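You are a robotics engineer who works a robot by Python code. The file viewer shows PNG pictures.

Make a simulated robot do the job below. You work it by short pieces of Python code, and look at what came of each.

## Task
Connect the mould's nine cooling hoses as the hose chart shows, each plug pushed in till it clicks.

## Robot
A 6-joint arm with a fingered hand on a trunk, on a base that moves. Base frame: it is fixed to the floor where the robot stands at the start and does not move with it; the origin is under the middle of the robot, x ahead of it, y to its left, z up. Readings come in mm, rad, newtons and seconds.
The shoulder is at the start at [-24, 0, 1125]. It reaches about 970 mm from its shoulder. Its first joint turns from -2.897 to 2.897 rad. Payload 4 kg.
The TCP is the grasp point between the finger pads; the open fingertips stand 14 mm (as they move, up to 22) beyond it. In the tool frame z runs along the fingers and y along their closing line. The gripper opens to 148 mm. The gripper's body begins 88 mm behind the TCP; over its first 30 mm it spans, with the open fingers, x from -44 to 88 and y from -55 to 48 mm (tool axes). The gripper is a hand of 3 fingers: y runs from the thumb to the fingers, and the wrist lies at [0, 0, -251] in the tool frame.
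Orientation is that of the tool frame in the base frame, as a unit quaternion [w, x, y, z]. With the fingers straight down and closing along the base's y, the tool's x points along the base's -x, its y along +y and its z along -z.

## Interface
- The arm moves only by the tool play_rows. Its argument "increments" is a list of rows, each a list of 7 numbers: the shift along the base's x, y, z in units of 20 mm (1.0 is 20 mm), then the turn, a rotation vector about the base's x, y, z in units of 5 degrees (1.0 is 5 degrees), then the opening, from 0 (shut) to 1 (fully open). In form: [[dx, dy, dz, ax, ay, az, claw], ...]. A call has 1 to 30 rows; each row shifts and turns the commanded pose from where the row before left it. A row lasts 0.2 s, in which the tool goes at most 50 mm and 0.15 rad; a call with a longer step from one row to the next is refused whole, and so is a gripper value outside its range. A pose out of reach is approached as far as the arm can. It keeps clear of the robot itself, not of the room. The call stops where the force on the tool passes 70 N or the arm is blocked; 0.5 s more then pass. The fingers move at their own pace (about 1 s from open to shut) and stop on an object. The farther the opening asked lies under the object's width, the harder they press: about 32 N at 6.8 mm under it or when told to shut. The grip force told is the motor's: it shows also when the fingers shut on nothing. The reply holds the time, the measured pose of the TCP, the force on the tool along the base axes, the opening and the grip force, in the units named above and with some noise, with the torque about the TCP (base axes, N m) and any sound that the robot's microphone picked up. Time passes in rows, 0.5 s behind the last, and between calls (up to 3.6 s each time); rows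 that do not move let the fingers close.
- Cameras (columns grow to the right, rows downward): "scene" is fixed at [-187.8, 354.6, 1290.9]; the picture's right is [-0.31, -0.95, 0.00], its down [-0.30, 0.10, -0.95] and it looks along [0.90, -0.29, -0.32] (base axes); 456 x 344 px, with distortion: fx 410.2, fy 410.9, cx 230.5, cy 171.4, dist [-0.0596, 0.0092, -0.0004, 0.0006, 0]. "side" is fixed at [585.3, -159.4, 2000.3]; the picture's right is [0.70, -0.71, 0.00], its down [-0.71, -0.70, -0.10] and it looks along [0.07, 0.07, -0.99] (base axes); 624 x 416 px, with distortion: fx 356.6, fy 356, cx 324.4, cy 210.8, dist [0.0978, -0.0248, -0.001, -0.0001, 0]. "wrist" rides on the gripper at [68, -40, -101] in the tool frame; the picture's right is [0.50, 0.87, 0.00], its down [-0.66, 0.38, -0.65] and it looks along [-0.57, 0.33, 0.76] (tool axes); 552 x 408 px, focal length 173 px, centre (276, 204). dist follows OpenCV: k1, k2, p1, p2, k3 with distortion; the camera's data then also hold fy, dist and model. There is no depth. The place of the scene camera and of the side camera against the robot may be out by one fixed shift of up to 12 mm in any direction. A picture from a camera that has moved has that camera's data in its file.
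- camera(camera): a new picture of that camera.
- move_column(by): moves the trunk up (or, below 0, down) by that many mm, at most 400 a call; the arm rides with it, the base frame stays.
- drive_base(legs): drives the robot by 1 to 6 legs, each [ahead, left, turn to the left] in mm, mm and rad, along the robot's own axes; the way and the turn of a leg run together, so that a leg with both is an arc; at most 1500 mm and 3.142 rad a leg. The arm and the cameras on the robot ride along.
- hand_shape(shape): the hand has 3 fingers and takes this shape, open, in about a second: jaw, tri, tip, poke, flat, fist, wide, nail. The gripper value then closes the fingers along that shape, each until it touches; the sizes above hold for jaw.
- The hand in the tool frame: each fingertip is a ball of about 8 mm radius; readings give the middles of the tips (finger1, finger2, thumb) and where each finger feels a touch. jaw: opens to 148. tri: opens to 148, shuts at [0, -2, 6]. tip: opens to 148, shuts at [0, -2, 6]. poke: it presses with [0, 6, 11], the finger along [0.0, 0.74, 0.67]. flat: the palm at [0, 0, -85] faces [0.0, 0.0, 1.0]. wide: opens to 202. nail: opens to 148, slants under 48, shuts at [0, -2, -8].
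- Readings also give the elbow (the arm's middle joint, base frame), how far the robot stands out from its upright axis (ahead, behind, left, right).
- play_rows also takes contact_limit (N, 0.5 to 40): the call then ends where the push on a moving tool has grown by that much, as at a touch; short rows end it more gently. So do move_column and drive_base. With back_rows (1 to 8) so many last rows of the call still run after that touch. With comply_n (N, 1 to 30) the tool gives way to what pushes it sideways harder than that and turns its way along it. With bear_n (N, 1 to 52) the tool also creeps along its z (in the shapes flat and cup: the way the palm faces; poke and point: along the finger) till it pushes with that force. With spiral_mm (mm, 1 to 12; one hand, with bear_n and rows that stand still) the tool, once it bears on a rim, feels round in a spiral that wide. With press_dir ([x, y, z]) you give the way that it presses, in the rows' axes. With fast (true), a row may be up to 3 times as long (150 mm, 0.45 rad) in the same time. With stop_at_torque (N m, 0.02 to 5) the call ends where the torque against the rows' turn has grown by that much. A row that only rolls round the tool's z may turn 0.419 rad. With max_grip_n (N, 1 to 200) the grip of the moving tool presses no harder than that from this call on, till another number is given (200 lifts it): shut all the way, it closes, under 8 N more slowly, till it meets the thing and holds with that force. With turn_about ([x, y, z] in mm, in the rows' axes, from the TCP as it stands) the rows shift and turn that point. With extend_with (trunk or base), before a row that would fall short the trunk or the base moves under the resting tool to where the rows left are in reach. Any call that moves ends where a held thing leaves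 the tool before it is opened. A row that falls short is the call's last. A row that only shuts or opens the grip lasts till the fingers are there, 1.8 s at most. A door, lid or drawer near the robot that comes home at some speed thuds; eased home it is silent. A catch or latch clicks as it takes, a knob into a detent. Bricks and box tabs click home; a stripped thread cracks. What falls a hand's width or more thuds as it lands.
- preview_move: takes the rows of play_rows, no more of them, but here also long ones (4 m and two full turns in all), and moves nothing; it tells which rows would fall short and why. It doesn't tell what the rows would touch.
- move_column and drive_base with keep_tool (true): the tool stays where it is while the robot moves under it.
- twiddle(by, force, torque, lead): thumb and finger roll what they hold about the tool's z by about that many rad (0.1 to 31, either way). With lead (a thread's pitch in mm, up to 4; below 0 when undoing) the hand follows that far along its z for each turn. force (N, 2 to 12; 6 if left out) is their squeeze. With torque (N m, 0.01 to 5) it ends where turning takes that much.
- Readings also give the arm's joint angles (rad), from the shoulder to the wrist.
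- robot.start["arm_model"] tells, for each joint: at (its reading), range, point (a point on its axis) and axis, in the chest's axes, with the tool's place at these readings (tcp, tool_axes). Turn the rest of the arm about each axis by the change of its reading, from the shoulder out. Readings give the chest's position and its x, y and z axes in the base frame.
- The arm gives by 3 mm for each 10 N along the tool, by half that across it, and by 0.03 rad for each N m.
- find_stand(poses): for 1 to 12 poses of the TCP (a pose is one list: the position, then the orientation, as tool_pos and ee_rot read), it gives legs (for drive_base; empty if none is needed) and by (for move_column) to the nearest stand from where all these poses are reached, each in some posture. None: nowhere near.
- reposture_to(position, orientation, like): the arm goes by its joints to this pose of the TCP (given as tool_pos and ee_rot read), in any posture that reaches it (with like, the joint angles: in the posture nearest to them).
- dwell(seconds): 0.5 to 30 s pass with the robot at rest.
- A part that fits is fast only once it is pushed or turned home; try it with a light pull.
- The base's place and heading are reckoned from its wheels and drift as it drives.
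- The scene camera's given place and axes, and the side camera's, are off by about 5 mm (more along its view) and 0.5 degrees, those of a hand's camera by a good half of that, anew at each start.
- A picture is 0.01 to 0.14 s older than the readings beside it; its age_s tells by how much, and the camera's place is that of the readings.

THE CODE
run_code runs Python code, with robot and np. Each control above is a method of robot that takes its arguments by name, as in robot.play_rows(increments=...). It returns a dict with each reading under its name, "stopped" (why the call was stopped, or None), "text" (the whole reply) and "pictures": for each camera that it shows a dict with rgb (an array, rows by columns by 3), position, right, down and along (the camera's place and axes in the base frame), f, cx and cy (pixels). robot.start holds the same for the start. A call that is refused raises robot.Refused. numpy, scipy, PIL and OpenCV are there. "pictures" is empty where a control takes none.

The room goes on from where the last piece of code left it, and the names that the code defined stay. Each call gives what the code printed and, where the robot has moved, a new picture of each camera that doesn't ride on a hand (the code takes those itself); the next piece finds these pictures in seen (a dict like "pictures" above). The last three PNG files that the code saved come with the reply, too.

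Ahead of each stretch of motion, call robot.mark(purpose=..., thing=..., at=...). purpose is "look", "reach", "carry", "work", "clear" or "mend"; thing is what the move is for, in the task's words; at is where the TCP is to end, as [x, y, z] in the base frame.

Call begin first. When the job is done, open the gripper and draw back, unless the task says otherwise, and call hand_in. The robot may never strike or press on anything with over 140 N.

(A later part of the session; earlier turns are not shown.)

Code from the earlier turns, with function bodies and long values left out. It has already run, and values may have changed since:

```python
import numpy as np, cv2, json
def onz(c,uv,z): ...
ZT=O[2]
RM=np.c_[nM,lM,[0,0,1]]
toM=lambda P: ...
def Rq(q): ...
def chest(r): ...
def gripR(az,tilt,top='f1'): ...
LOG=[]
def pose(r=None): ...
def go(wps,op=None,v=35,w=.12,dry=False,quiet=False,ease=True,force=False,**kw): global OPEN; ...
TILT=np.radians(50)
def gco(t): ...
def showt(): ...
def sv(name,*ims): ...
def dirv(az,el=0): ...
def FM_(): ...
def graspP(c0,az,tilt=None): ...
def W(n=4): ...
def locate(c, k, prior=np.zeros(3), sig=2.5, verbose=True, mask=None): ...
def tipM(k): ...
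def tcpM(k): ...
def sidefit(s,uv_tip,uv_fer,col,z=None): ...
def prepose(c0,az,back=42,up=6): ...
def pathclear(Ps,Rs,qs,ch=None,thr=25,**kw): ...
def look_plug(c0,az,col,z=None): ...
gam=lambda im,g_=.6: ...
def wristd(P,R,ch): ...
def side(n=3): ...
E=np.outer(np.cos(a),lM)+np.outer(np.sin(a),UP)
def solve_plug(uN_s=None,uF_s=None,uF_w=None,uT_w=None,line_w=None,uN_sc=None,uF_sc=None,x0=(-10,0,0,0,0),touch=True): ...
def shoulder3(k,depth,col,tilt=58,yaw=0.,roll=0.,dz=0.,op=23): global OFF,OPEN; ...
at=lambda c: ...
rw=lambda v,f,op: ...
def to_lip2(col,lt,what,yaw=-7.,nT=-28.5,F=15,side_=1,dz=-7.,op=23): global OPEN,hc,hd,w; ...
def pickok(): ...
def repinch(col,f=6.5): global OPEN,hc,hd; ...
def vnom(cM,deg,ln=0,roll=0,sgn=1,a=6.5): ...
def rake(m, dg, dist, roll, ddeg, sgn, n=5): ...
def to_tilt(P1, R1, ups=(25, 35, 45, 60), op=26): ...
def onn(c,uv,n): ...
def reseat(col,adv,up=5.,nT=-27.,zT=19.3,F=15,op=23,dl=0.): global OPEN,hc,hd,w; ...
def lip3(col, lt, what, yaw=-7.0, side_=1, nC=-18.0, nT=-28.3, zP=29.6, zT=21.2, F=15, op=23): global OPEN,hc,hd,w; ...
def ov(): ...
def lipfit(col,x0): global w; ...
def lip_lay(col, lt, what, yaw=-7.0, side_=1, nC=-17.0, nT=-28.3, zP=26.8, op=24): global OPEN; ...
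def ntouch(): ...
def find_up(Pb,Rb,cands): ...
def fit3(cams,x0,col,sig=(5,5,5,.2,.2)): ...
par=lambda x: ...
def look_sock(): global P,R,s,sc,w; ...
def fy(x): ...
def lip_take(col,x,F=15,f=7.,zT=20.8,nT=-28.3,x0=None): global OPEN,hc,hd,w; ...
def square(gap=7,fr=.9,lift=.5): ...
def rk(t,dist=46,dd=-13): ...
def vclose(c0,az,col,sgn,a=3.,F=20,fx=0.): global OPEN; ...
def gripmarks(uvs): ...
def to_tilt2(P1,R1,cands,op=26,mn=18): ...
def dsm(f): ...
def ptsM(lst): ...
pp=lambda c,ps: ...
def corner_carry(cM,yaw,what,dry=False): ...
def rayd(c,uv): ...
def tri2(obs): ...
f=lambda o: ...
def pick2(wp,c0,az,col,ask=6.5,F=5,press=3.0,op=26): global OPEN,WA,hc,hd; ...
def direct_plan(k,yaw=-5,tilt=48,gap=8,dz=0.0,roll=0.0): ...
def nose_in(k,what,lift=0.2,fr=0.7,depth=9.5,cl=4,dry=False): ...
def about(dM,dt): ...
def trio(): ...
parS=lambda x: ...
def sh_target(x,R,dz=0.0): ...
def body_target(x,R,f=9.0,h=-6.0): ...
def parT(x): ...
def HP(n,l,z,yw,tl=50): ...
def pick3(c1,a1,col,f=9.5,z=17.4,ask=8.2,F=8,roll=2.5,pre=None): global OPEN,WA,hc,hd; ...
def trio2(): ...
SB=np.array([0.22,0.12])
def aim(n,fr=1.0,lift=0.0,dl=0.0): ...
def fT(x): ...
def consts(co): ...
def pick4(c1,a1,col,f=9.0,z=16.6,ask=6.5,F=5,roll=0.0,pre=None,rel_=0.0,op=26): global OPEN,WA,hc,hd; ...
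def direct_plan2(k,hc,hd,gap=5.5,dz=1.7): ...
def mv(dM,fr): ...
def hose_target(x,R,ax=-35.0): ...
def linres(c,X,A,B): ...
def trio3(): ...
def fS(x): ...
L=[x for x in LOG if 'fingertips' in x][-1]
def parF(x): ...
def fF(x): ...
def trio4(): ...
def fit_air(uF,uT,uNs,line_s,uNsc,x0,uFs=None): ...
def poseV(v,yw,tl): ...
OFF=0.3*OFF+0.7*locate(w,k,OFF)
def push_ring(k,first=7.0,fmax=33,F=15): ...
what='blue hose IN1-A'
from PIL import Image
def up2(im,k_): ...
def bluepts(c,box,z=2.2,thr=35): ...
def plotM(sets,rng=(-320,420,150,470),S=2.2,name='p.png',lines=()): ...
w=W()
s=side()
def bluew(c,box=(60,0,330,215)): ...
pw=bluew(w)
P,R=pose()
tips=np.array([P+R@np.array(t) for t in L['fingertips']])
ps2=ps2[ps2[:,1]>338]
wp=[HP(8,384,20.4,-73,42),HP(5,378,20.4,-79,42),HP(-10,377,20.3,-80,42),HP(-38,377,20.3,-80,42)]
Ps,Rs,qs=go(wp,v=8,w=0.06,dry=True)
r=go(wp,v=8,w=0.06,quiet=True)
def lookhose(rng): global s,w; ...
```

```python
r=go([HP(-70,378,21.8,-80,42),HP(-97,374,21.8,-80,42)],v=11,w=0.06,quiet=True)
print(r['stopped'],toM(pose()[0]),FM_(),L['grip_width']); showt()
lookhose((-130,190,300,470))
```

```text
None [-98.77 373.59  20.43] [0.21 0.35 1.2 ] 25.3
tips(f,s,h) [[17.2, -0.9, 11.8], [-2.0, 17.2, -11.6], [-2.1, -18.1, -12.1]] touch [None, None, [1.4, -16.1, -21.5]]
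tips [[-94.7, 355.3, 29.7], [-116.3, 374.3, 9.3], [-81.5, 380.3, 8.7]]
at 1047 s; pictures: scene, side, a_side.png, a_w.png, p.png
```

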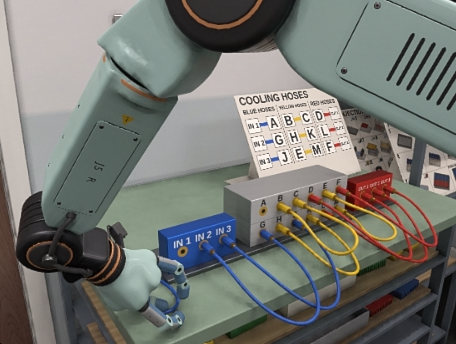

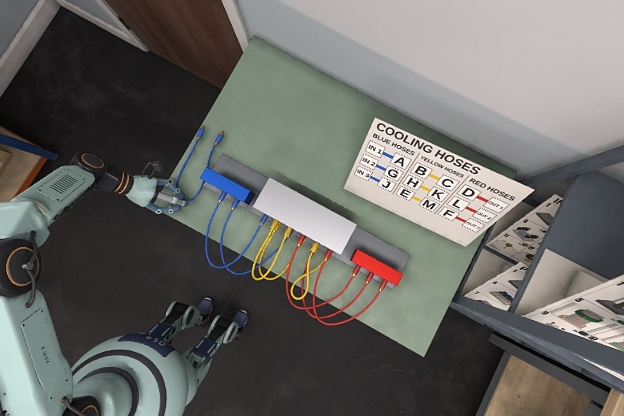

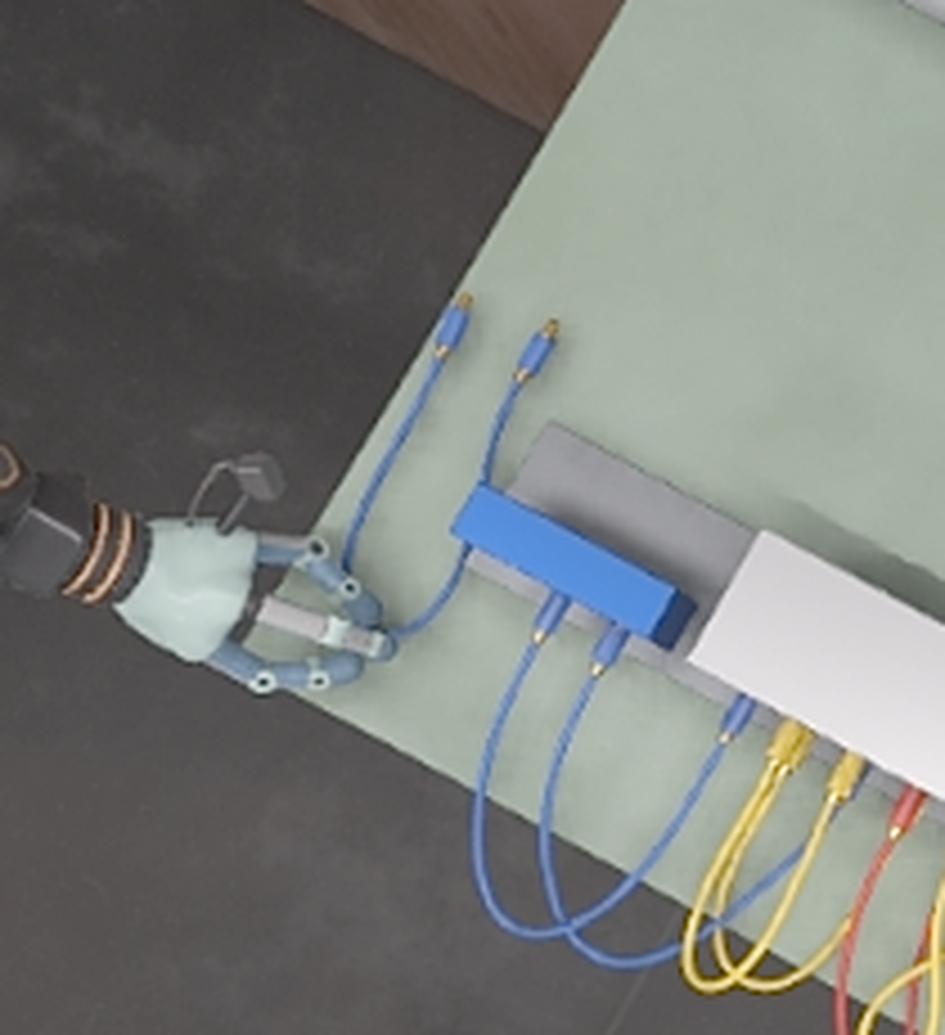

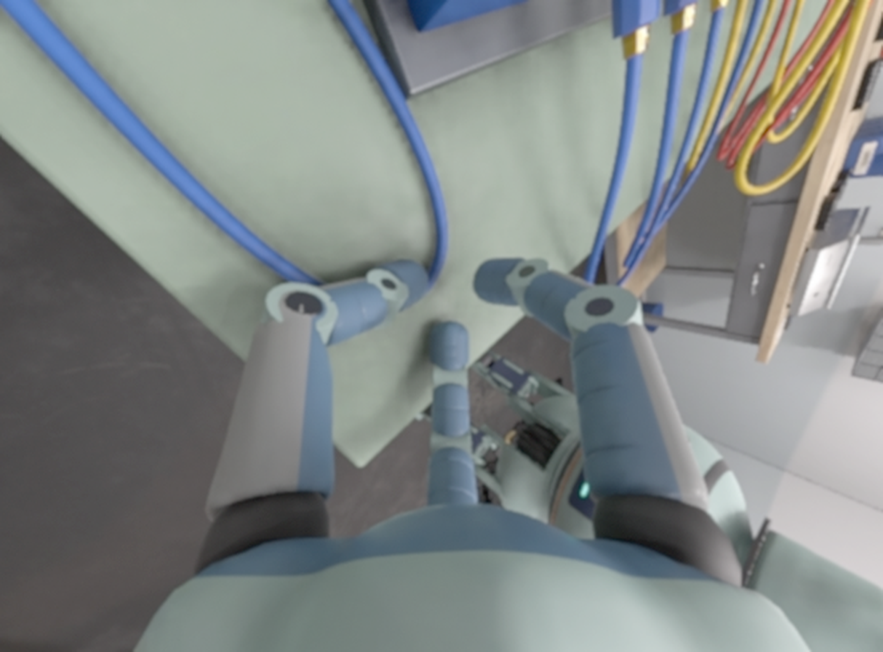

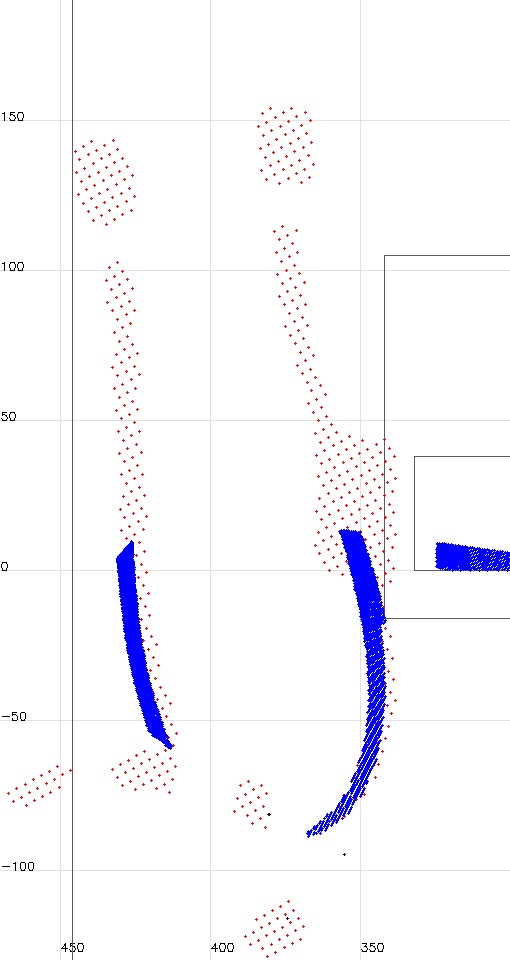

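```python
wp=[HP(-140,362,20.3,-82,42),HP(-188,349,20.0,-84,42)]
Ps,Rs,qs=go(wp,v=12,w=0.06,dry=True); pathclear(Ps,Rs,qs,r=21,thr=30)
r=go(wp,v=12,w=0.06,quiet=True)
print(r['stopped'],toM(pose()[0]),FM_(),L['grip_width']); showt()
lookhose((-220,100,280,470))
```

```text
rows 10 ikerr 0.0001 margin 0.49 maxstep 0.04 minJ6 1.03 qend [-0.48  0.85  1.8   2.36 -1.03  0.64]
clear {'table': (1.7, 'sph21', 'row7')}
None [-187.9   347.51   20.73] [ 0.51 -0.05 -0.9 ] 25.6
tips(f,s,h) [[17.2, -0.9, 11.8], [-2.0, 17.2, -11.6], [-2.1, -18.1, -12.1]] touch []
tips [[-185.0, 329.0, 30.1], [-205.4, 349.2, 9.6], [-170.3, 353.2, 9.0]]
at 1049 s; pictures: scene, side, a_side.png, a_w.png, p.png
```

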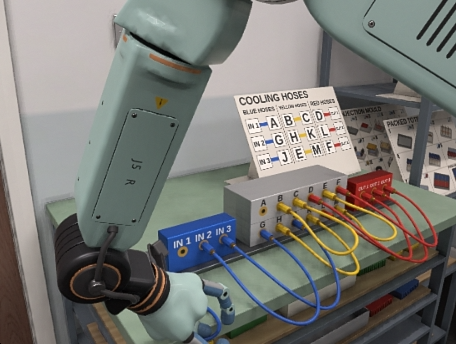

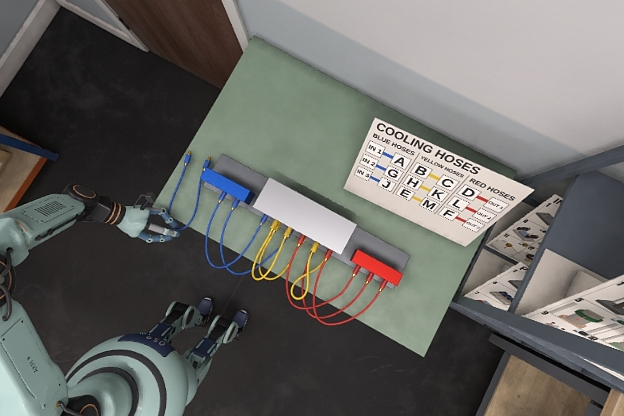

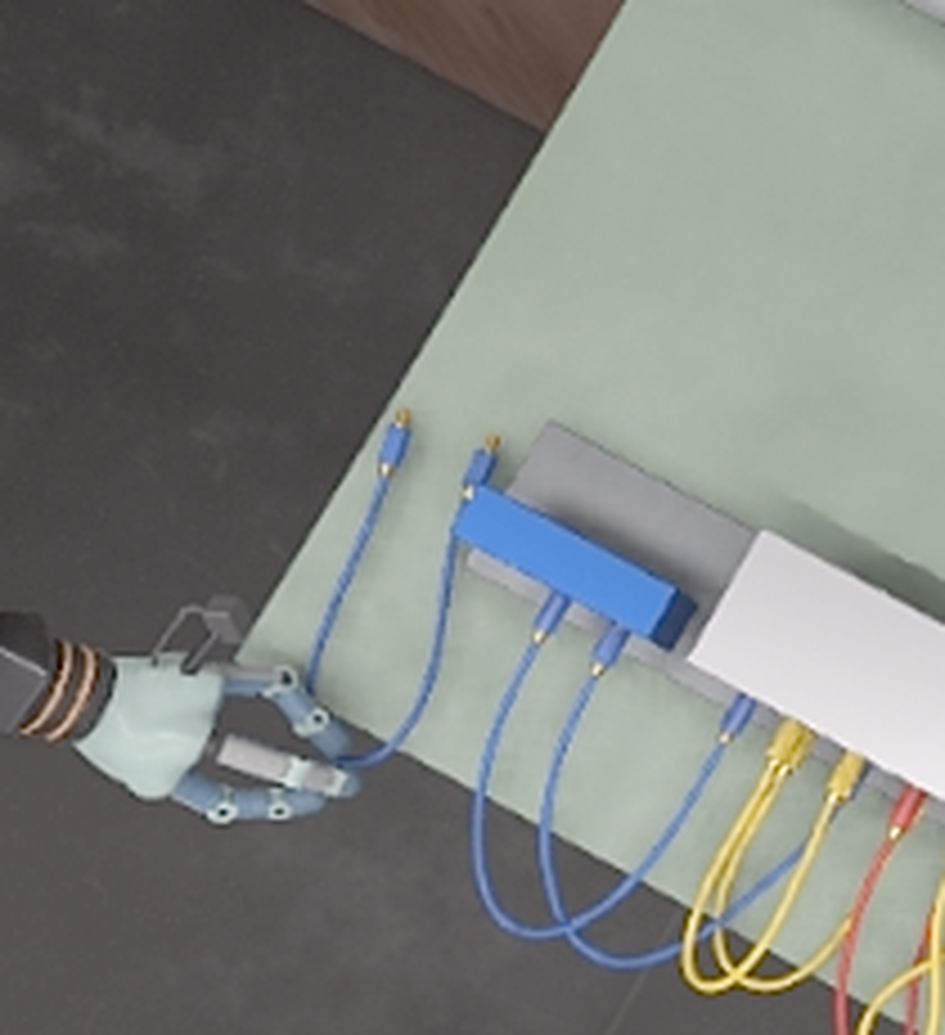

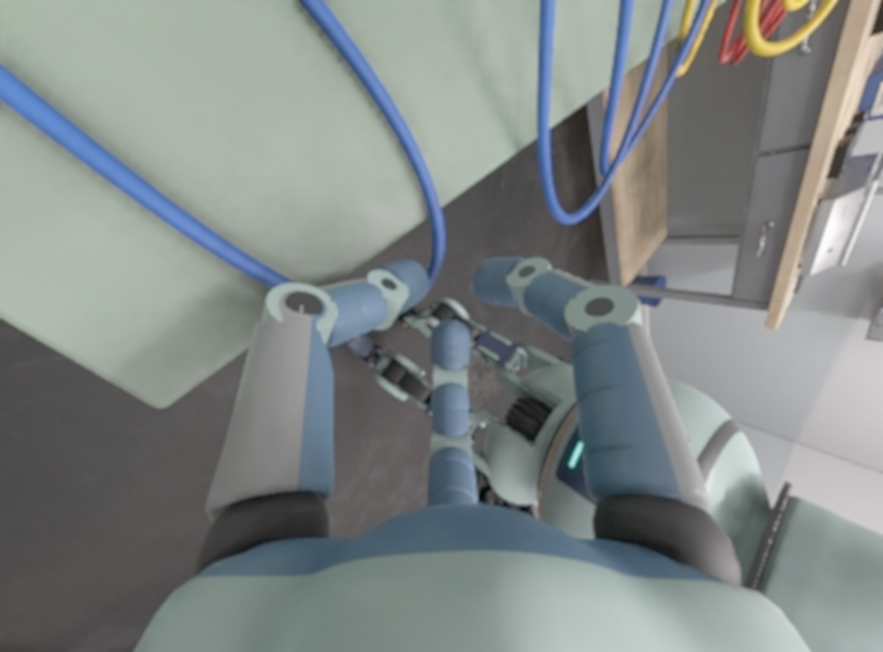

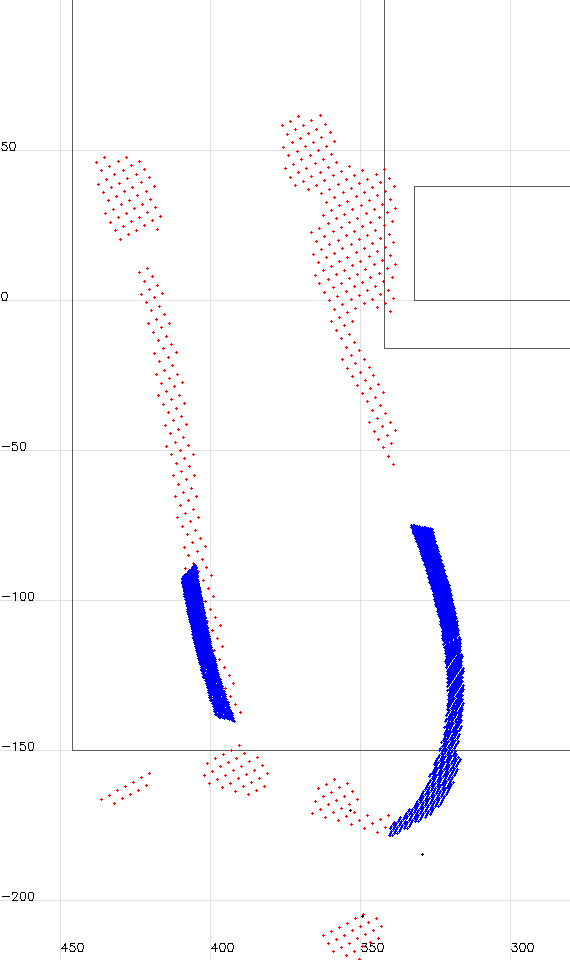

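```python
wp=[HP(-189,348,14,-84,42),HP(-198,348,8.5,-84,42),HP(-235,347,5,-84,42),HP(-270,344,1,-84,42)]
Ps,Rs,qs=go(wp,v=9,w=0.06,dry=True); pathclear(Ps,Rs,qs,r=21,thr=30)
r=go(wp,v=9,w=0.06,quiet=True)
print(r['stopped'],toM(pose()[0]),FM_(),L['grip_width']); showt()
lookhose((-300,60,280,470))
```

```text
rows 12 ikerr 0.0002 margin 0.50 maxstep 0.02 minJ6 0.92 qend [-0.58  0.82  2.02  2.34 -0.92  0.84]
clear {'table': (2.5, 'sph23', 'row2')}
None [-270.21  345.07   -0.77] [ 0.77 -0.23  0.5 ] 25.5
tips(f,s,h) [[17.2, -0.9, 11.8], [-2.0, 17.2, -11.6], [-1.5, -17.6, -11.6]] touch []
tips [[-267.4, 326.6, 8.6], [-287.7, 346.9, -11.9], [-253.0, 349.9, -12.1]]
at 1052 s; pictures: scene, side, a_side.png, a_w.png, p.png
```

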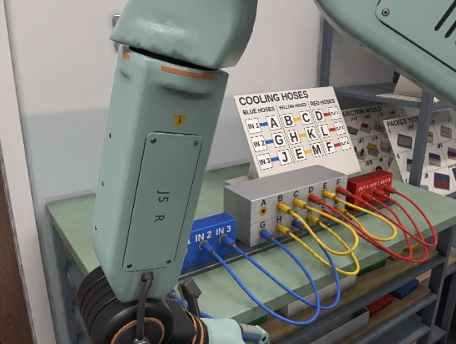

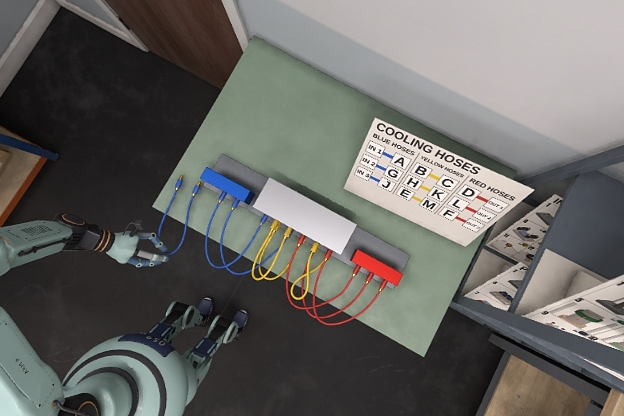

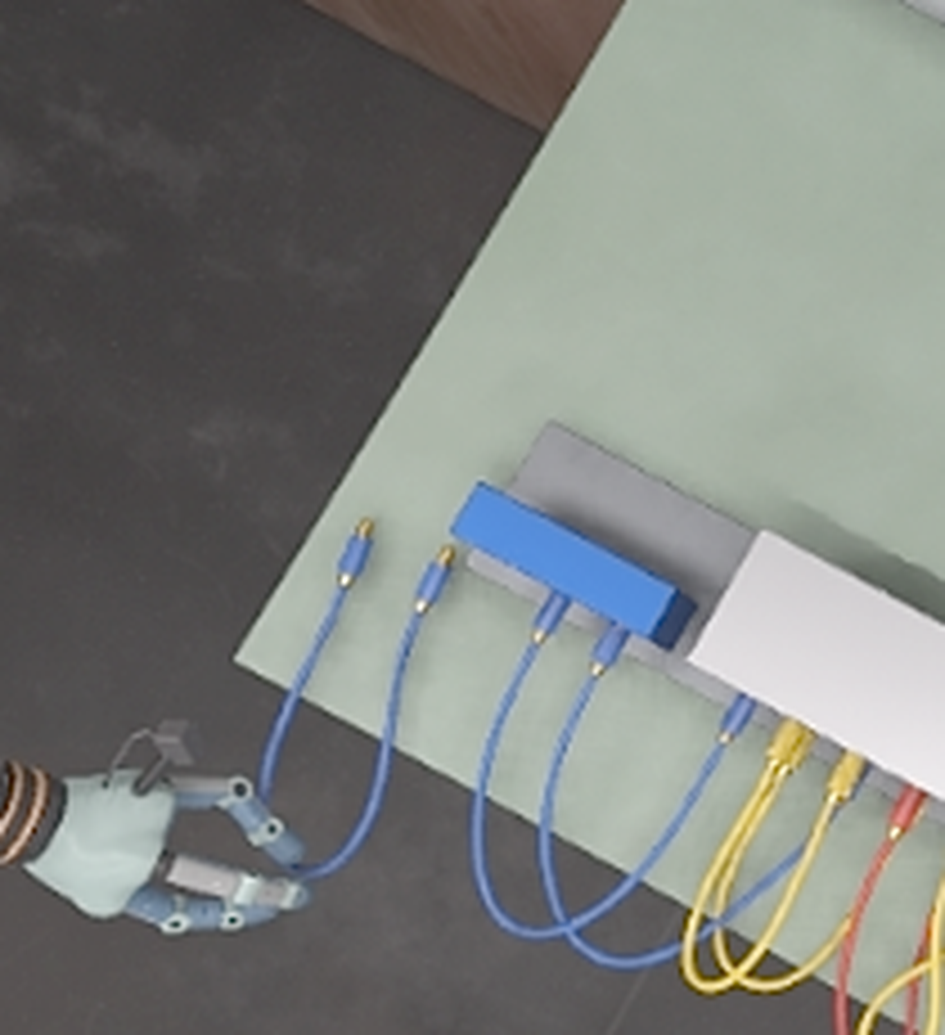

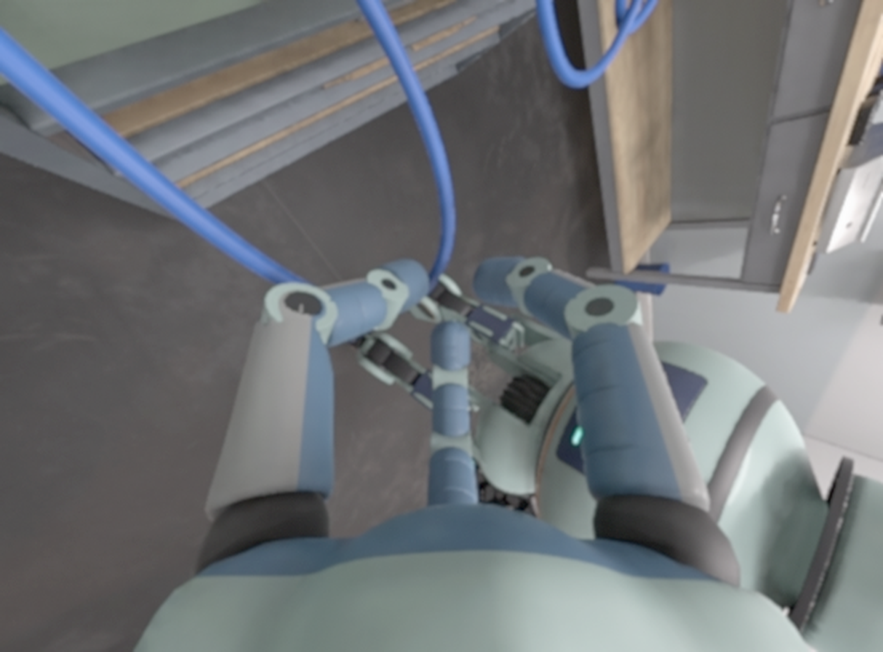

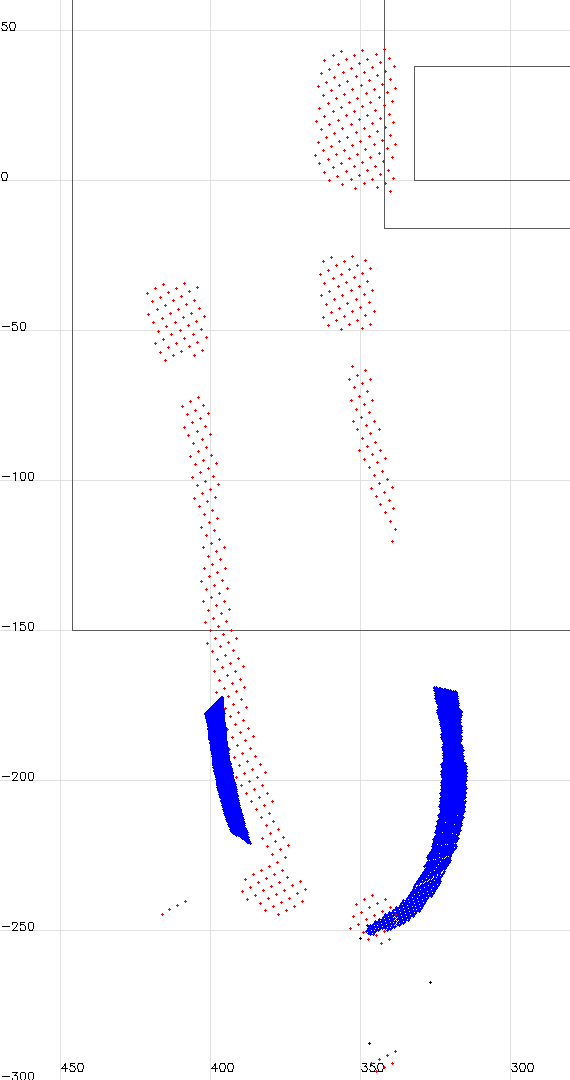

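```python
dsm(sidefit); dsm(graspP)
fR=sidefit(s,(198.9,181.8),(193.6,194.3),'B'); fL=sidefit(s,(181.2,175.6),(176.3,188.5),'B')
print(fR[:2] if isinstance(fR,tuple) else fR)
```

```text
make_cell:z 
6: 
7: z pop_jump_if_not_none:to L1 ZT RP + jump_forward:to L2 z =>z 
8: onz s, uv_tip z call3 =>A onz s, uv_fer z call3 =>B, A B - np .linalg .norm A, B - call1 / =>d, A B + 2 / 4.5 d * - =>c0 
9: z tuple1 <code object <lambda> at 0x7f82115b9a50, file "code37", line 9> make_function set_function_attribute:closure =>par 
10: fitplug s, par c0 0 [] c0 1 [] np .arctan2 d 1 [] d 0 [] call2 list3 col list0 (4, 4, 0.2) list_extend list0 (0.8, 0.8, 0.04) list_extend 4 ('pad',) call7 unpack_sequence =>x, e 
11: print 'side fit M' toM par x call1 0 [] call1 'dir' np .degrees wrapq x 2 [] YAW - call1 call1 .round 1 call1 'err %.2f' e % call5 pop_top par x call1 0 [] x 2 [] tuple2 return_value

6: 
7: gripR az TILT call2 =>R np .array c0 call1 R GF FC * GH HC * + @ - R tuple2 return_value
side fit M [-37.38 352.31   7.6 ] dir 4.6 err 0.35
side fit M [-47.18 408.45   7.6 ] dir 11.6 err 0.29
(array([426.43, 263.6 , 868.27]), np.float64(0.3767143582266281))
at 1052 s; pictures: none, as the robot has not moved
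```

```python
c0,a0=fR
k='IN1'
Pp,Rp=prepose(c0,a0-np.radians(3),back=34,up=10)
print(toM(Pp))
wp=[HP(-264,345,8,-83,42),HP(-252,346,40,-76,43),HP(-185,349,72,-42,47),(Pp+RM@np.array([-28,0,14.]),gripR(a0-np.radians(12),TILT)),(Pp,Rp)]
Ps,Rs,qs=go(wp,v=26,w=0.13,dry=True); pathclear(Ps,Rs,qs,r=22,thr=30)
print([round(wristd(p,r_,chest(L))) for p,r_ in zip(Ps,Rs)])
robot.mark(purpose='reach',thing=what,at=graspP(c0,a0)[0].tolist())
r=go(wp,op=29/148,v=26,w=0.13,quiet=True)
print(r['stopped'],toM(pose()[0]),FM_(),L['grip_width'],L['joint angles']); showt()
s=side()
c1,a1,im,w=look_plug(c0,a0,'B')
OFFn=locate(w,'IN1',OFF); print(OFFn)
sv('a.png',gam(im))
Image.fromarray(up2(gam(w['rgb']),1.6)).save('a_w.png')
Image.fromarray(up2(gam(s['rgb'])[60:290,100:310],4.5)).save('a_side.png')
```

```text
[-68.92 351.43  50.05]
rows 14 ikerr 0.0000 margin 0.25 maxstep 0.22 minJ6 0.77 qend [-0.2   0.7   2.26  0.38 -0.77  0.97]
clear {}
[450, 448, 441, 431, 419, 408, 397, 387, 377, 368, 362, 360, 363, 372, 378]
None [-68.24 350.34  51.53] [ 0.07 -0.44  1.2 ] 29.7 [-0.192, 0.693, 0.0, 2.25, 0.377, -0.749, 0.962]
tips(f,s,h) [[19.2, -0.3, 13.7], [-2.1, 19.4, -13.1], [-2.7, -19.1, -12.1]] touch []
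wrist fit M [-41.35 354.35   7.6 ] dir 4.1 moved [-4.  2.  0.] err 0.091 dP [ 1.2  -2.4   1.18]
rings [] off M [-5.03  2.67  1.37] res None dP [ 1.2  -2.4   1.18]
[-5.59  1.08  1.37]
at 1055 s; pictures: scene, side, a.png, a_w.png, a_side.png
```

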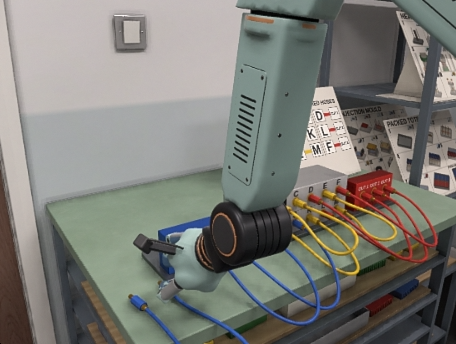

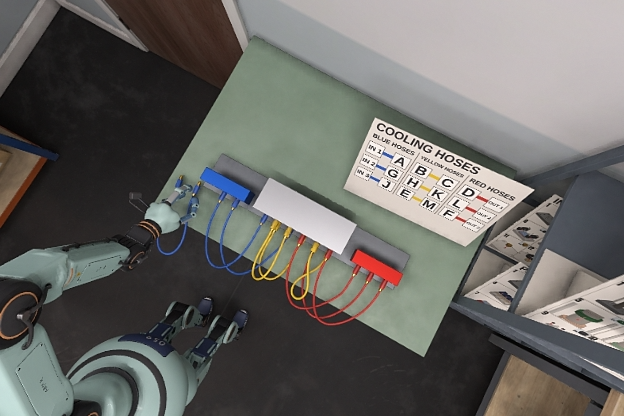

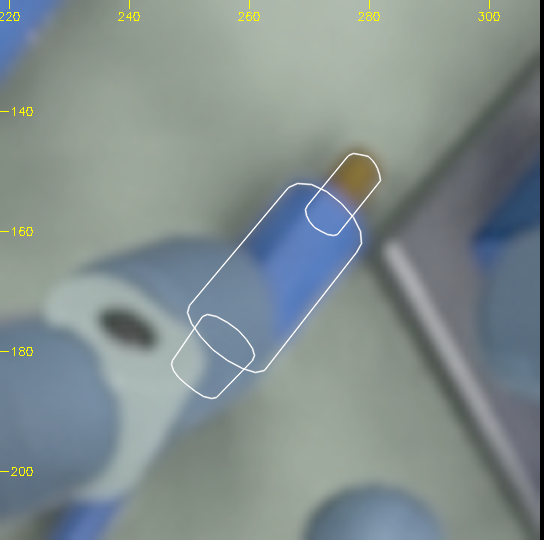

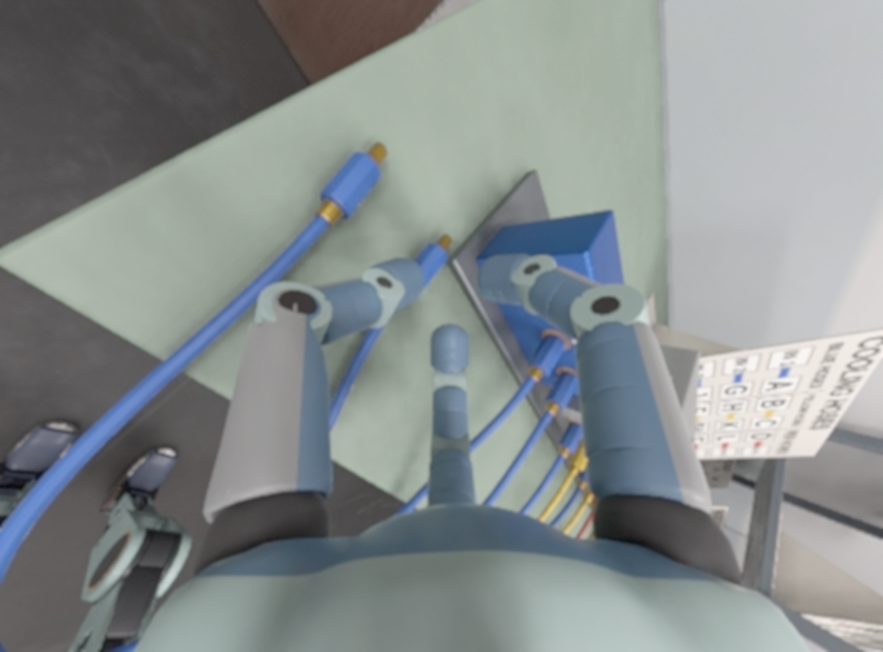

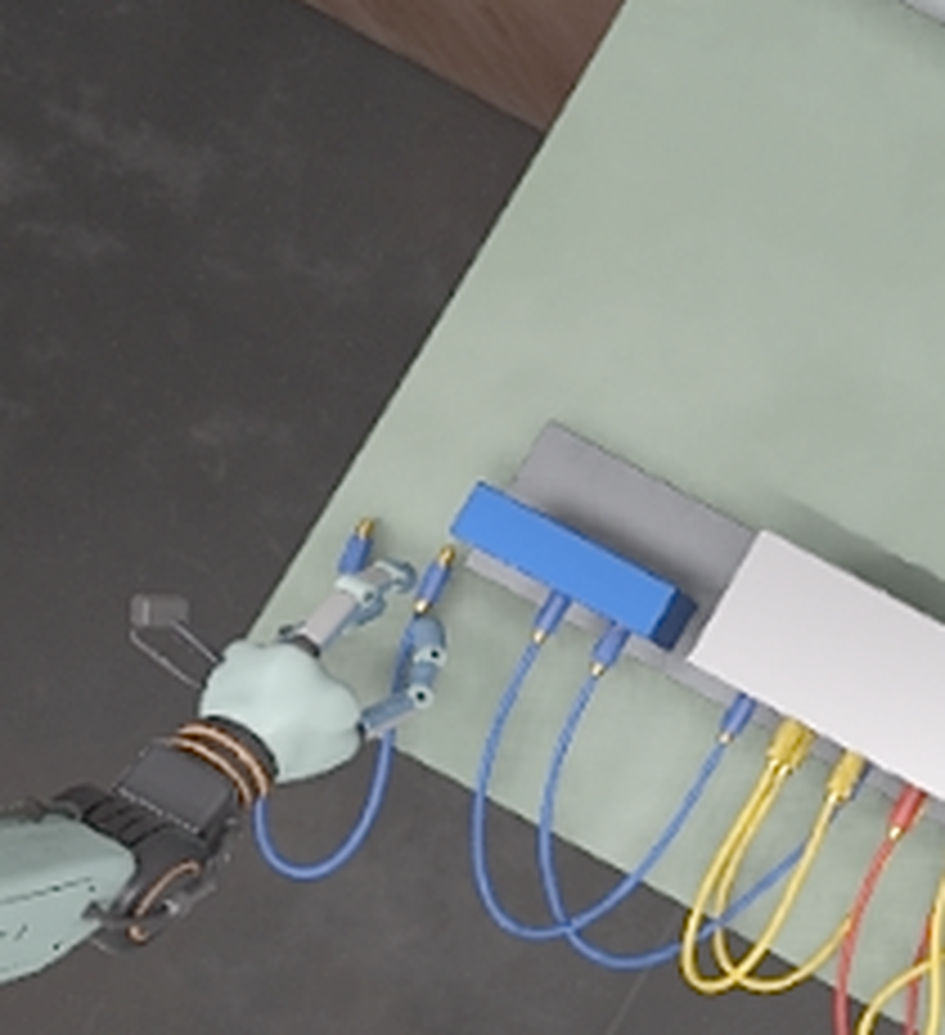

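```python
for f_ in [trio2,trio3,solve_plug,fit_air,linres,parT,tipM,tcpM,locate]:
    print('-----',f_.__name__); 
    try: dsm(f_)
    except Exception as e: print('ERR',e)
print(SB,OFF@RM,E@RM,len(LOG))
```

```text
----- trio2

9: 
10: sv 'a.png' gam overlay w list0 (250, 145, 320, 220) 10 call4 0.55 call2 gam zoom sc MOD k [] 24 nM * - 11 24 call4 0.6 call2 gam zoom s MOD k [] 30 nM * - 12 26 call4 0.7 call2 call4 pop_top return_const:None
----- trio3

12: sv 'a.png' gam overlay w c d tuple2 list1 (235, 125, 330, 230) 7 proj w hl call2 call5 0.55 call2 gam zoom sc MOD k [] 38 nM * - 16 19 c OFF - d tuple2 list1 proj sc hl OFF - call2 ('plugs', 'pts') call6 0.6 call2 gam zoom s MOD k [] 38 nM * - 16 19 c OFF - d tuple2 list1 proj s hl OFF - call2 ('plugs', 'pts') call6 0.7 call2 call4 pop_top return_const:None
----- solve_plug
make_cell:uN_s make_cell:uF_s make_cell:uF_w make_cell:uT_w make_cell:line_w make_cell:uN_sc make_cell:uF_sc make_cell:x0 make_cell:T_ make_cell:par 
5: 
6: pose call0 unpack_sequence =>P, R 
7: <code object par at 0x7f8211652cc0, file "code224", line 7> make_function =>par 
9: touch to_bool pop_jump_if_false:to L5 L .get 'touch' call1 copy to_bool pop_jump_if_true:to L1 pop_top list0 get_iter t swap list0 swap get_iter for_iter:to L4 =>t isinstance t list tuple np .ndarray tuple3 call2 to_bool pop_jump_if_true:to L3 jump_backward:to L2 P, R np .array t call1 @ + OFF - list_append jump_backward:to L2 end_for pop_top swap =>t jump_forward:to L6 list0 =>T_ 
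10: T_ line_w par uF_s uF_sc uF_w uN_s uN_sc uT_w x0 tuple10 <code object f at 0x557e685c83c0, file "code224", line 10> make_function set_function_attribute:closure =>f 
23: least_squares f x0 call2 =>o par o .x call1 unpack_sequence =>c, d print 'tip' o .x None 3 binary_slice .round 1 call1 'yaw,pitch' np .degrees o .x 3 None binary_slice call1 .round 1 call1 'res' o .fun None -5 binary_slice .round 1 call1 'sd' np .sqrt np .diag np .linalg .inv o .jac .T o .jac @ call1 call1 call1 None 3 binary_slice .round 1 call1 call8 pop_top 
24: R .T c OFF + P - @ R .T d @ =>dd =>h print 'in hand' gco h call1 .round 1 call1 gco dd call1 .round 2 call1 call3 pop_top h dd tuple2 return_value swap pop_top 
9: swap =>t reraise
----- fit_air
make_cell:uF make_cell:uT make_cell:uNs make_cell:line_s make_cell:uNsc make_cell:x0 make_cell:uFs 
5: 
6: line_s uF uFs uNs uNsc uT x0 tuple7 <code object fF at 0x557e691f0b30, file "code452", line 6> make_function set_function_attribute:closure =>fF 
15: least_squares fF x0 call2 =>o print 'tip' o .x None 3 binary_slice .round 1 call1 'yaw,pitch' np .degrees o .x 3 None binary_slice call1 .round 1 call1 o .fun None -5 binary_slice .round 1 call1 call5 pop_top 
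16: parF o .x call1 unpack_sequence =>c, d c OFF + =>c pose call0 unpack_sequence =>P, R 
17: R .T c, P - @ R .T d @ =>d_, h_ print 'in hand' gco h_ call1 .round 1 call1 gco d_ call1 .round 2 call1 'ferrule' gco h_ 18 d_ * - call1 .round 1 call1 call5 pop_top 
18: h_, d_ tuple2 return_value
----- linres

5: 
6: np .array A float call2 =>A np .array B float call2 =>B, B A - np .linalg .norm B, A - call1 / =>u proj c, X call2 0 [] A - =>q, u 0 [] q 1 [] * u 1 [] q 0 [] * - return_value
----- parT

2: frM np .array x 0 [] x 1 [] x 4 [] list3 call1 call1 dirv YAW x 2 [] + x 3 [] call2 tuple2 return_value
----- tipM

7: 
8: pose call0 unpack_sequence =>P, R P, R hc TIPX hd * + @ + MOD k [] - OFF - RM @ return_value
----- tcpM

3: pose call0 0 [] MOD k [] - OFF - RM @ return_value
----- locate
make_cell:c make_cell:k make_cell:prior make_cell:sig make_cell:obs 
35: 
37: list0 =>obs prior .copy call0 =>off 
38: findsock c k k MOD k [] prior + map1 call3 =>o 
39: o pop_jump_if_none:to L1 o 2 [] 0.06 bool(>) pop_jump_if_false:to L1 np .hypot o 1 [] call0 9 bool(<) pop_jump_if_false:to L1 prior lM o 1 [] 0 [] * + UP o 1 [] 1 [] * + =>off 
40: SOCKS get_iter for_iter:to L7 =>j 
41: j DONE contains_op pop_jump_if_true:to L3 np .linalg .norm MOD j [] MOD k [] - call1 150 bool(>) pop_jump_if_false:to L4 jump_backward:to L2 
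42: ringfit c j, off mask call4 =>o 
43: o to_bool pop_jump_if_true:to L5 jump_backward:to L2 abs o 'r' [] RRING - call1 1 bool(<) pop_jump_if_true:to L6 jump_backward:to L2 obs .append j, o tuple2 call1 pop_top jump_backward:to L2 
40: end_for pop_top 
44: c k obs prior sig tuple5 <code object f at 0x7f8212b0b860, file "code29", line 44> make_function set_function_attribute:closure =>f 
46: least_squares f, off 'soft_l1' ('loss',) call3 =>s_ 
47: s_ .x .copy call0 =>x 
48: obs get_iter for_iter:to L10 unpack_sequence =>j, o 
49: j k bool(==) pop_jump_if_true:to L9 jump_backward:to L8 
50: ray c o 'uv' [] call2 =>v c 'position' [] v MOD k [] x + c 'position' [] - nM @ * v nM @ / + MOD k [] - =>x jump_backward:to L8 
48: end_for pop_top 
51: verbose to_bool pop_jump_if_false:to L15 print 'rings' obs get_iter j o swap list0 swap get_iter for_iter:to L12 unpack_sequence =>j, o j, o 'd' [] 1 None binary_slice .round 1 call1 .tolist call0 round o 'r' [] 2 call2 int o 'n' [] call1 tuple4 list_append jump_backward:to L11 end_for pop_top swap =>o =>j 'off M' x RM @ 'res' obs to_bool pop_jump_if_false:to L13 np .abs s_ .fun None -3 binary_slice call1 .max call0 .round 1 call1 jump_forward:to L14 None 'dP' c .get 'dP' np .zeros 3 call1 call2 RM @ call8 pop_top 
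52: x return_value swap pop_top 
51: swap =>o =>j reraise
[0.22 0.12] [-5.03  2.67  1.37] [[ 0.    1.    0.  ]
 [ 0.    0.97  0.26]
 [ 0.    0.87  0.5 ]
 [ 0.    0.71  0.71]
 [ 0.    0.5   0.87]
 [ 0.    0.26  0.97]
 [ 0.    0.    1.  ]
 [-0.   -0.26  0.97]
 [-0.   -0.5   0.87]
 [-0.   -0.71  0.71]
 [-0.   -0.87  0.5 ]
 [-0.   -0.97  0.26]
 [-0.   -1.    0.  ]
 [-0.   -0.97 -0.26]
 [-0.   -0.87 -0.5 ]
 [-0.   -0.71 -0.71]
 [-0.   -0.5  -0.87]
 [-0.   -0.26 -0.97]
 [-0.   -0.   -1.  ]
 [ 0.    0.26 -0.97]
 [ 0.    0.5  -0.87]
 [ 0.    0.71 -0.71]
 [ 0.    0.87 -0.5 ]
 [ 0.    0.97 -0.26]] 553
at 1055 s; pictures: none, as the robot has not moved
```

```python
print(type(LOG[-1]), LOG[-1] if not isinstance(LOG[-1],dict) else list(LOG[-1].keys()))
for i,e in enumerate(LOG[-62:]):
    try:
        R_=Rq(e['ee_rot']); z=R_[:,2]@RM
        print(len(LOG)-62+i,e['time'],toM(np.array(e['tool_pos'])).round(1),'yaw %.0f tilt %.0f'%(np.degrees(np.arctan2(z[1],z[0])),np.degrees(np.arccos(-z[2]))),e['grip_width'],e['gripper_force'],(np.array(e['wrist_force'])@RM).round(1),[None if t is None or isinstance(t,str) else gco(t).round(0).tolist() for t in e.get('touch',[])])
    except Exception as ex: print(ex, str(e)[:200]); break
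```

```text
<class 'dict'> ['stopped', 'text', 'time', 'tool_pos', 'ee_rot', 'wrist_force', 'moment', 'grip_width', 'gripper_force', 'shape', 'fingertips', 'joint angles', 'elbow', "joints allow a turn about the tool's z of", 'trunk travel left (down, up)', 'robot x, y, heading', 'stands out', 'chest position', 'chest axes', 'stops so far']
491 952.7 [-38.  116.4  41.7] yaw 0 tilt 58 10.3 4.9 [-0.1  1.2  0.9] [[13.0, -0.0, -2.0], [3.0, 6.0, -8.0], [3.0, -6.0, -9.0]]
492 953.9 [-37.6 116.3  41.5] yaw 0 tilt 58 27.0 0.1 [1.1 0.4 0.6] []
493 955.6 [-68.6 115.6  86.6] yaw 0 tilt 58 25.4 0.0 [ 1.   1.  -1.1] []
494 957.9 [-119.7  282.1   51.5] yaw 43 tilt 50 25.8 0.0 [ 0.1  0.4 -1.4] []
495 959.1 [-106.   303.7   29.6] yaw 44 tilt 50 25.8 0.1 [ 1.  -0.4 -0.3] []
496 960.7 [-101.2  306.1   20.4] yaw 44 tilt 50 25.7 0.1 [ 0.  -0.2  2.5] [None, None, [2.0, -15.0, -21.0]]
497 961.9 [-102.6  305.    19.2] yaw 44 tilt 50 15.5 4.8 [-0.6  0.5  2.4] [[11.0, -2.0, -3.0], [-0.0, 8.0, -9.0], [1.0, -9.0, -13.0]]
498 964.4 [-28.  329.3  25.7] yaw 20 tilt 51 15.4 4.1 [-4.7  0.7  2.9] [None, [-0.0, 7.0, -10.0], [0.0, -9.0, -11.0]]
499 965.3 [-32.8 327.9  27. ] yaw 19 tilt 51 21.6 0.1 [-0.1 -0.4  0.7] []
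500 966.9 [-47.9 313.4  28.6] yaw 40 tilt 50 24.8 0.0 [-0.7  0.6  0.2] []
501 968.3 [-49.7 311.5  20.6] yaw 40 tilt 50 26.7 0.0 [ 0.3 -0.2  1.7] [None, None, [1.0, -16.0, -21.0]]
502 969.7 [-49.5 312.6  17.5] yaw 40 tilt 50 13.1 4.7 [-0.6  1.3  3. ] [[14.0, 2.0, -2.0], [-0.0, 11.0, -10.0], [1.0, -8.0, -11.0]]
503 971.8 [-45.3 261.6  57.6] yaw -5 tilt 48 12.9 2.8 [ 0.4  0.1 -0.1] [[15.0, 0.0, -2.0], [1.0, 10.0, -11.0], [1.0, -7.0, -9.0]]
504 974.4 [-27.8 258.8  61.6] yaw -4 tilt 43 13.7 4.9 [-2.9  0.2  1.2] [None, [0.0, 8.0, -12.0], [1.0, -6.0, -11.0]]
505 975.6 [-26.2 258.4  63.2] yaw -4 tilt 49 12.0 3.0 [-1.6 -1.4  1.9] [None, [4.0, 8.0, -14.0], [2.0, -4.0, -12.0]]
506 977.2 [-50.7 260.3  51. ] yaw -0 tilt 58 22.6 0.1 [-0.   0.3 -0.5] []
507 978.5 [-52.9 256.2  49. ] yaw -0 tilt 58 7.4 4.7 [-1.4 -0.3  0.9] [None, [3.0, 7.0, -12.0], None]
508 979.2 [-53.6 257.2  49.2] yaw -0 tilt 58 25.5 0.1 [-0.6  0.7 -0.1] []
509 981.0 [-40.9 256.7  47.5] yaw -1 tilt 66 28.9 0.2 [-2.3 -0.2  1.1] []
510 983.5 [-37.9 254.5  44.3] yaw -0 tilt 66 0.0 14.3 [0.7 0.4 0.2] []
511 986.9 [-46.3 277.1  23.1] yaw -2 tilt 50 30.1 0.0 [ 0.3 -0.6 -0.3] []
512 989.0 [-54.7 295.1  24.7] yaw 37 tilt 50 30.1 0.1 [0.1 0.3 0. ] []
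513 989.6 [-60.  286.2  21.1] yaw 42 tilt 50 26.2 0.1 [-1.4  0.9  0.2] []
514 990.9 [-55.1 286.3  19.9] yaw 42 tilt 50 26.6 0.0 [-1.  -0.5  1.5] [None, None, [2.0, -17.0, -22.0]]
515 992.3 [-55.1 285.6  18.5] yaw 42 tilt 50 15.6 5.1 [-1.4  1.3  5.3] [[12.0, -2.0, -2.0], [1.0, 8.0, -9.0], [1.0, -9.0, -13.0]]
516 994.4 [-59.5 297.6  22. ] yaw 42 tilt 50 27.5 0.1 [-0.2 -0.4  0.2] [None, None, [1.0, -21.0, -23.0]]
517 995.3 [-61.5 296.6  18.6] yaw 46 tilt 50 24.5 3.5 [-0.7  0.8  0.3] [None, [-2.0, 7.0, -11.0], [-2.0, -8.0, -11.0]]
518 996.6 [-61.2 297.1  18.3] yaw 46 tilt 50 18.2 5.3 [-0.3 -0.2  2. ] [[12.0, 1.0, -4.0], [-0.0, 7.0, -9.0], [-1.0, -8.0, -10.0]]
519 998.7 [-49.  258.3  59.1] yaw -3 tilt 49 17.6 3.9 [-0.5  0.1 -1. ] [None, [-0.0, 7.0, -11.0], [-1.0, -7.0, -11.0]]
520 999.6 [-47.2 258.9  59.4] yaw -4 tilt 48 11.5 5.1 [0.2 0.  0.5] []
521 1003.6 [-56.2 305.6  23.4] yaw 40 tilt 50 30.4 0.1 [0.8 0.3 0.8] []
522 1005.1 [-66.9 289.9  17.5] yaw 43 tilt 50 26.8 0.1 [-1.   2.   8.4] [None, [-2.0, 21.0, -19.0], [2.0, -15.0, -20.0]]
523 1006.1 [-65.6 288.7  17.3] yaw 42 tilt 50 15.6 5.1 [-0.9  0.2  4.4] [[14.0, -0.0, -1.0], [0.0, 10.0, -9.0], [1.0, -7.0, -13.0]]
524 1008.2 [-45.2 262.6  59.6] yaw -8 tilt 43 14.0 2.5 [0.2 0.3 0.3] [[12.0, -0.0, -2.0], [0.0, 9.0, -9.0], [1.0, -6.0, -10.0]]
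525 1009.3 [-44.4 258.8  61.5] yaw -6 tilt 49 14.9 2.7 [-0.7 -0.4 -0.7] [[13.0, 1.0, -2.0], [0.0, 10.0, -10.0], [-1.0, -6.0, -9.0]]
526 1011.0 [-37.2 259.1  60.9] yaw -6 tilt 48 13.0 3.2 [-0.  -1.1  0.9] [None, [2.0, 7.0, -14.0], [2.0, -5.0, -12.0]]
527 1012.4 [-68.2 256.1  46.5] yaw -4 tilt 61 21.8 0.0 [-1.1  0.1 -0.4] []
528 1014.0 [-66.7 255.9  40.6] yaw -6 tilt 64 18.1 0.1 [ 0.7 -1.1  0.3] []
529 1015.2 [-71.2 256.3  39.3] yaw -7 tilt 74 17.5 0.0 [-0.  -0.7 -0.2] []
530 1016.8 [-70.7 255.4  37. ] yaw -7 tilt 74 9.7 0.1 [ 0.3 -0.3 -0.3] []
531 1018.3 [-52.7 255.9  43.4] yaw -4 tilt 73 9.2 0.1 [-1.1 -0.3  0.1] [None, [1.0, 5.0, -9.0], [7.0, -8.0, -9.0]]
'ee_rot' {'stopped': None, 'text': 'taken', 'taken': ''}
at 1055 s; pictures: none, as the robot has not moved
```

```python
im=pick4(c1,a1,'B',f=9.5,rel_=-2,z=16.4,pre=[(np.array(c1)-15*dirv(a1)+np.array([0,0,24.]),gripR(a1-np.radians(2),TILT))])
w=WA
OFFn=locate(w,'IN1',OFF); print(OFFn@RM, L['time'])
sv('a.png',gam(im))
Image.fromarray(up2(gam(w['rgb']),1.6)).save('a_w.png')
```

```text
down [0.4 1.7 2. ] [-1.4  1.6  9.7]
tips(f,s,h) [[18.5, -0.1, 12.9], [-1.6, 18.0, -11.4], [-2.2, -16.5, -10.0]] touch [None, [-1.9, 20.5, -18.2], [2.2, -15.3, -20.1]]
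grip 5.1 16.0 [-1.   1.5  7.1] None tcp z 17.5
tips(f,s,h) [[8.8, -0.5, 5.4], [1.3, 16.2, -9.0], [0.1, -11.0, -7.3]] touch [[14.4, 1.3, -1.9], [0.1, 10.6, -10.4], [1.4, -6.4, -11.7]]
in hand [ 11.28   1.4  -10.32] yaw,pitch [-3.08  0.38] tip [ 38.74  -0.08 -10.13] alts [(0.131, 0.4)] res [-0.31 -1.75]
rings [] off M [-5.03  2.67  1.37] res None dP [ 0.53 -2.67  0.95]
[-5.03  2.67  1.37] 1058.1
at 1058 s; pictures: scene, side, a.png, a_w.png
```

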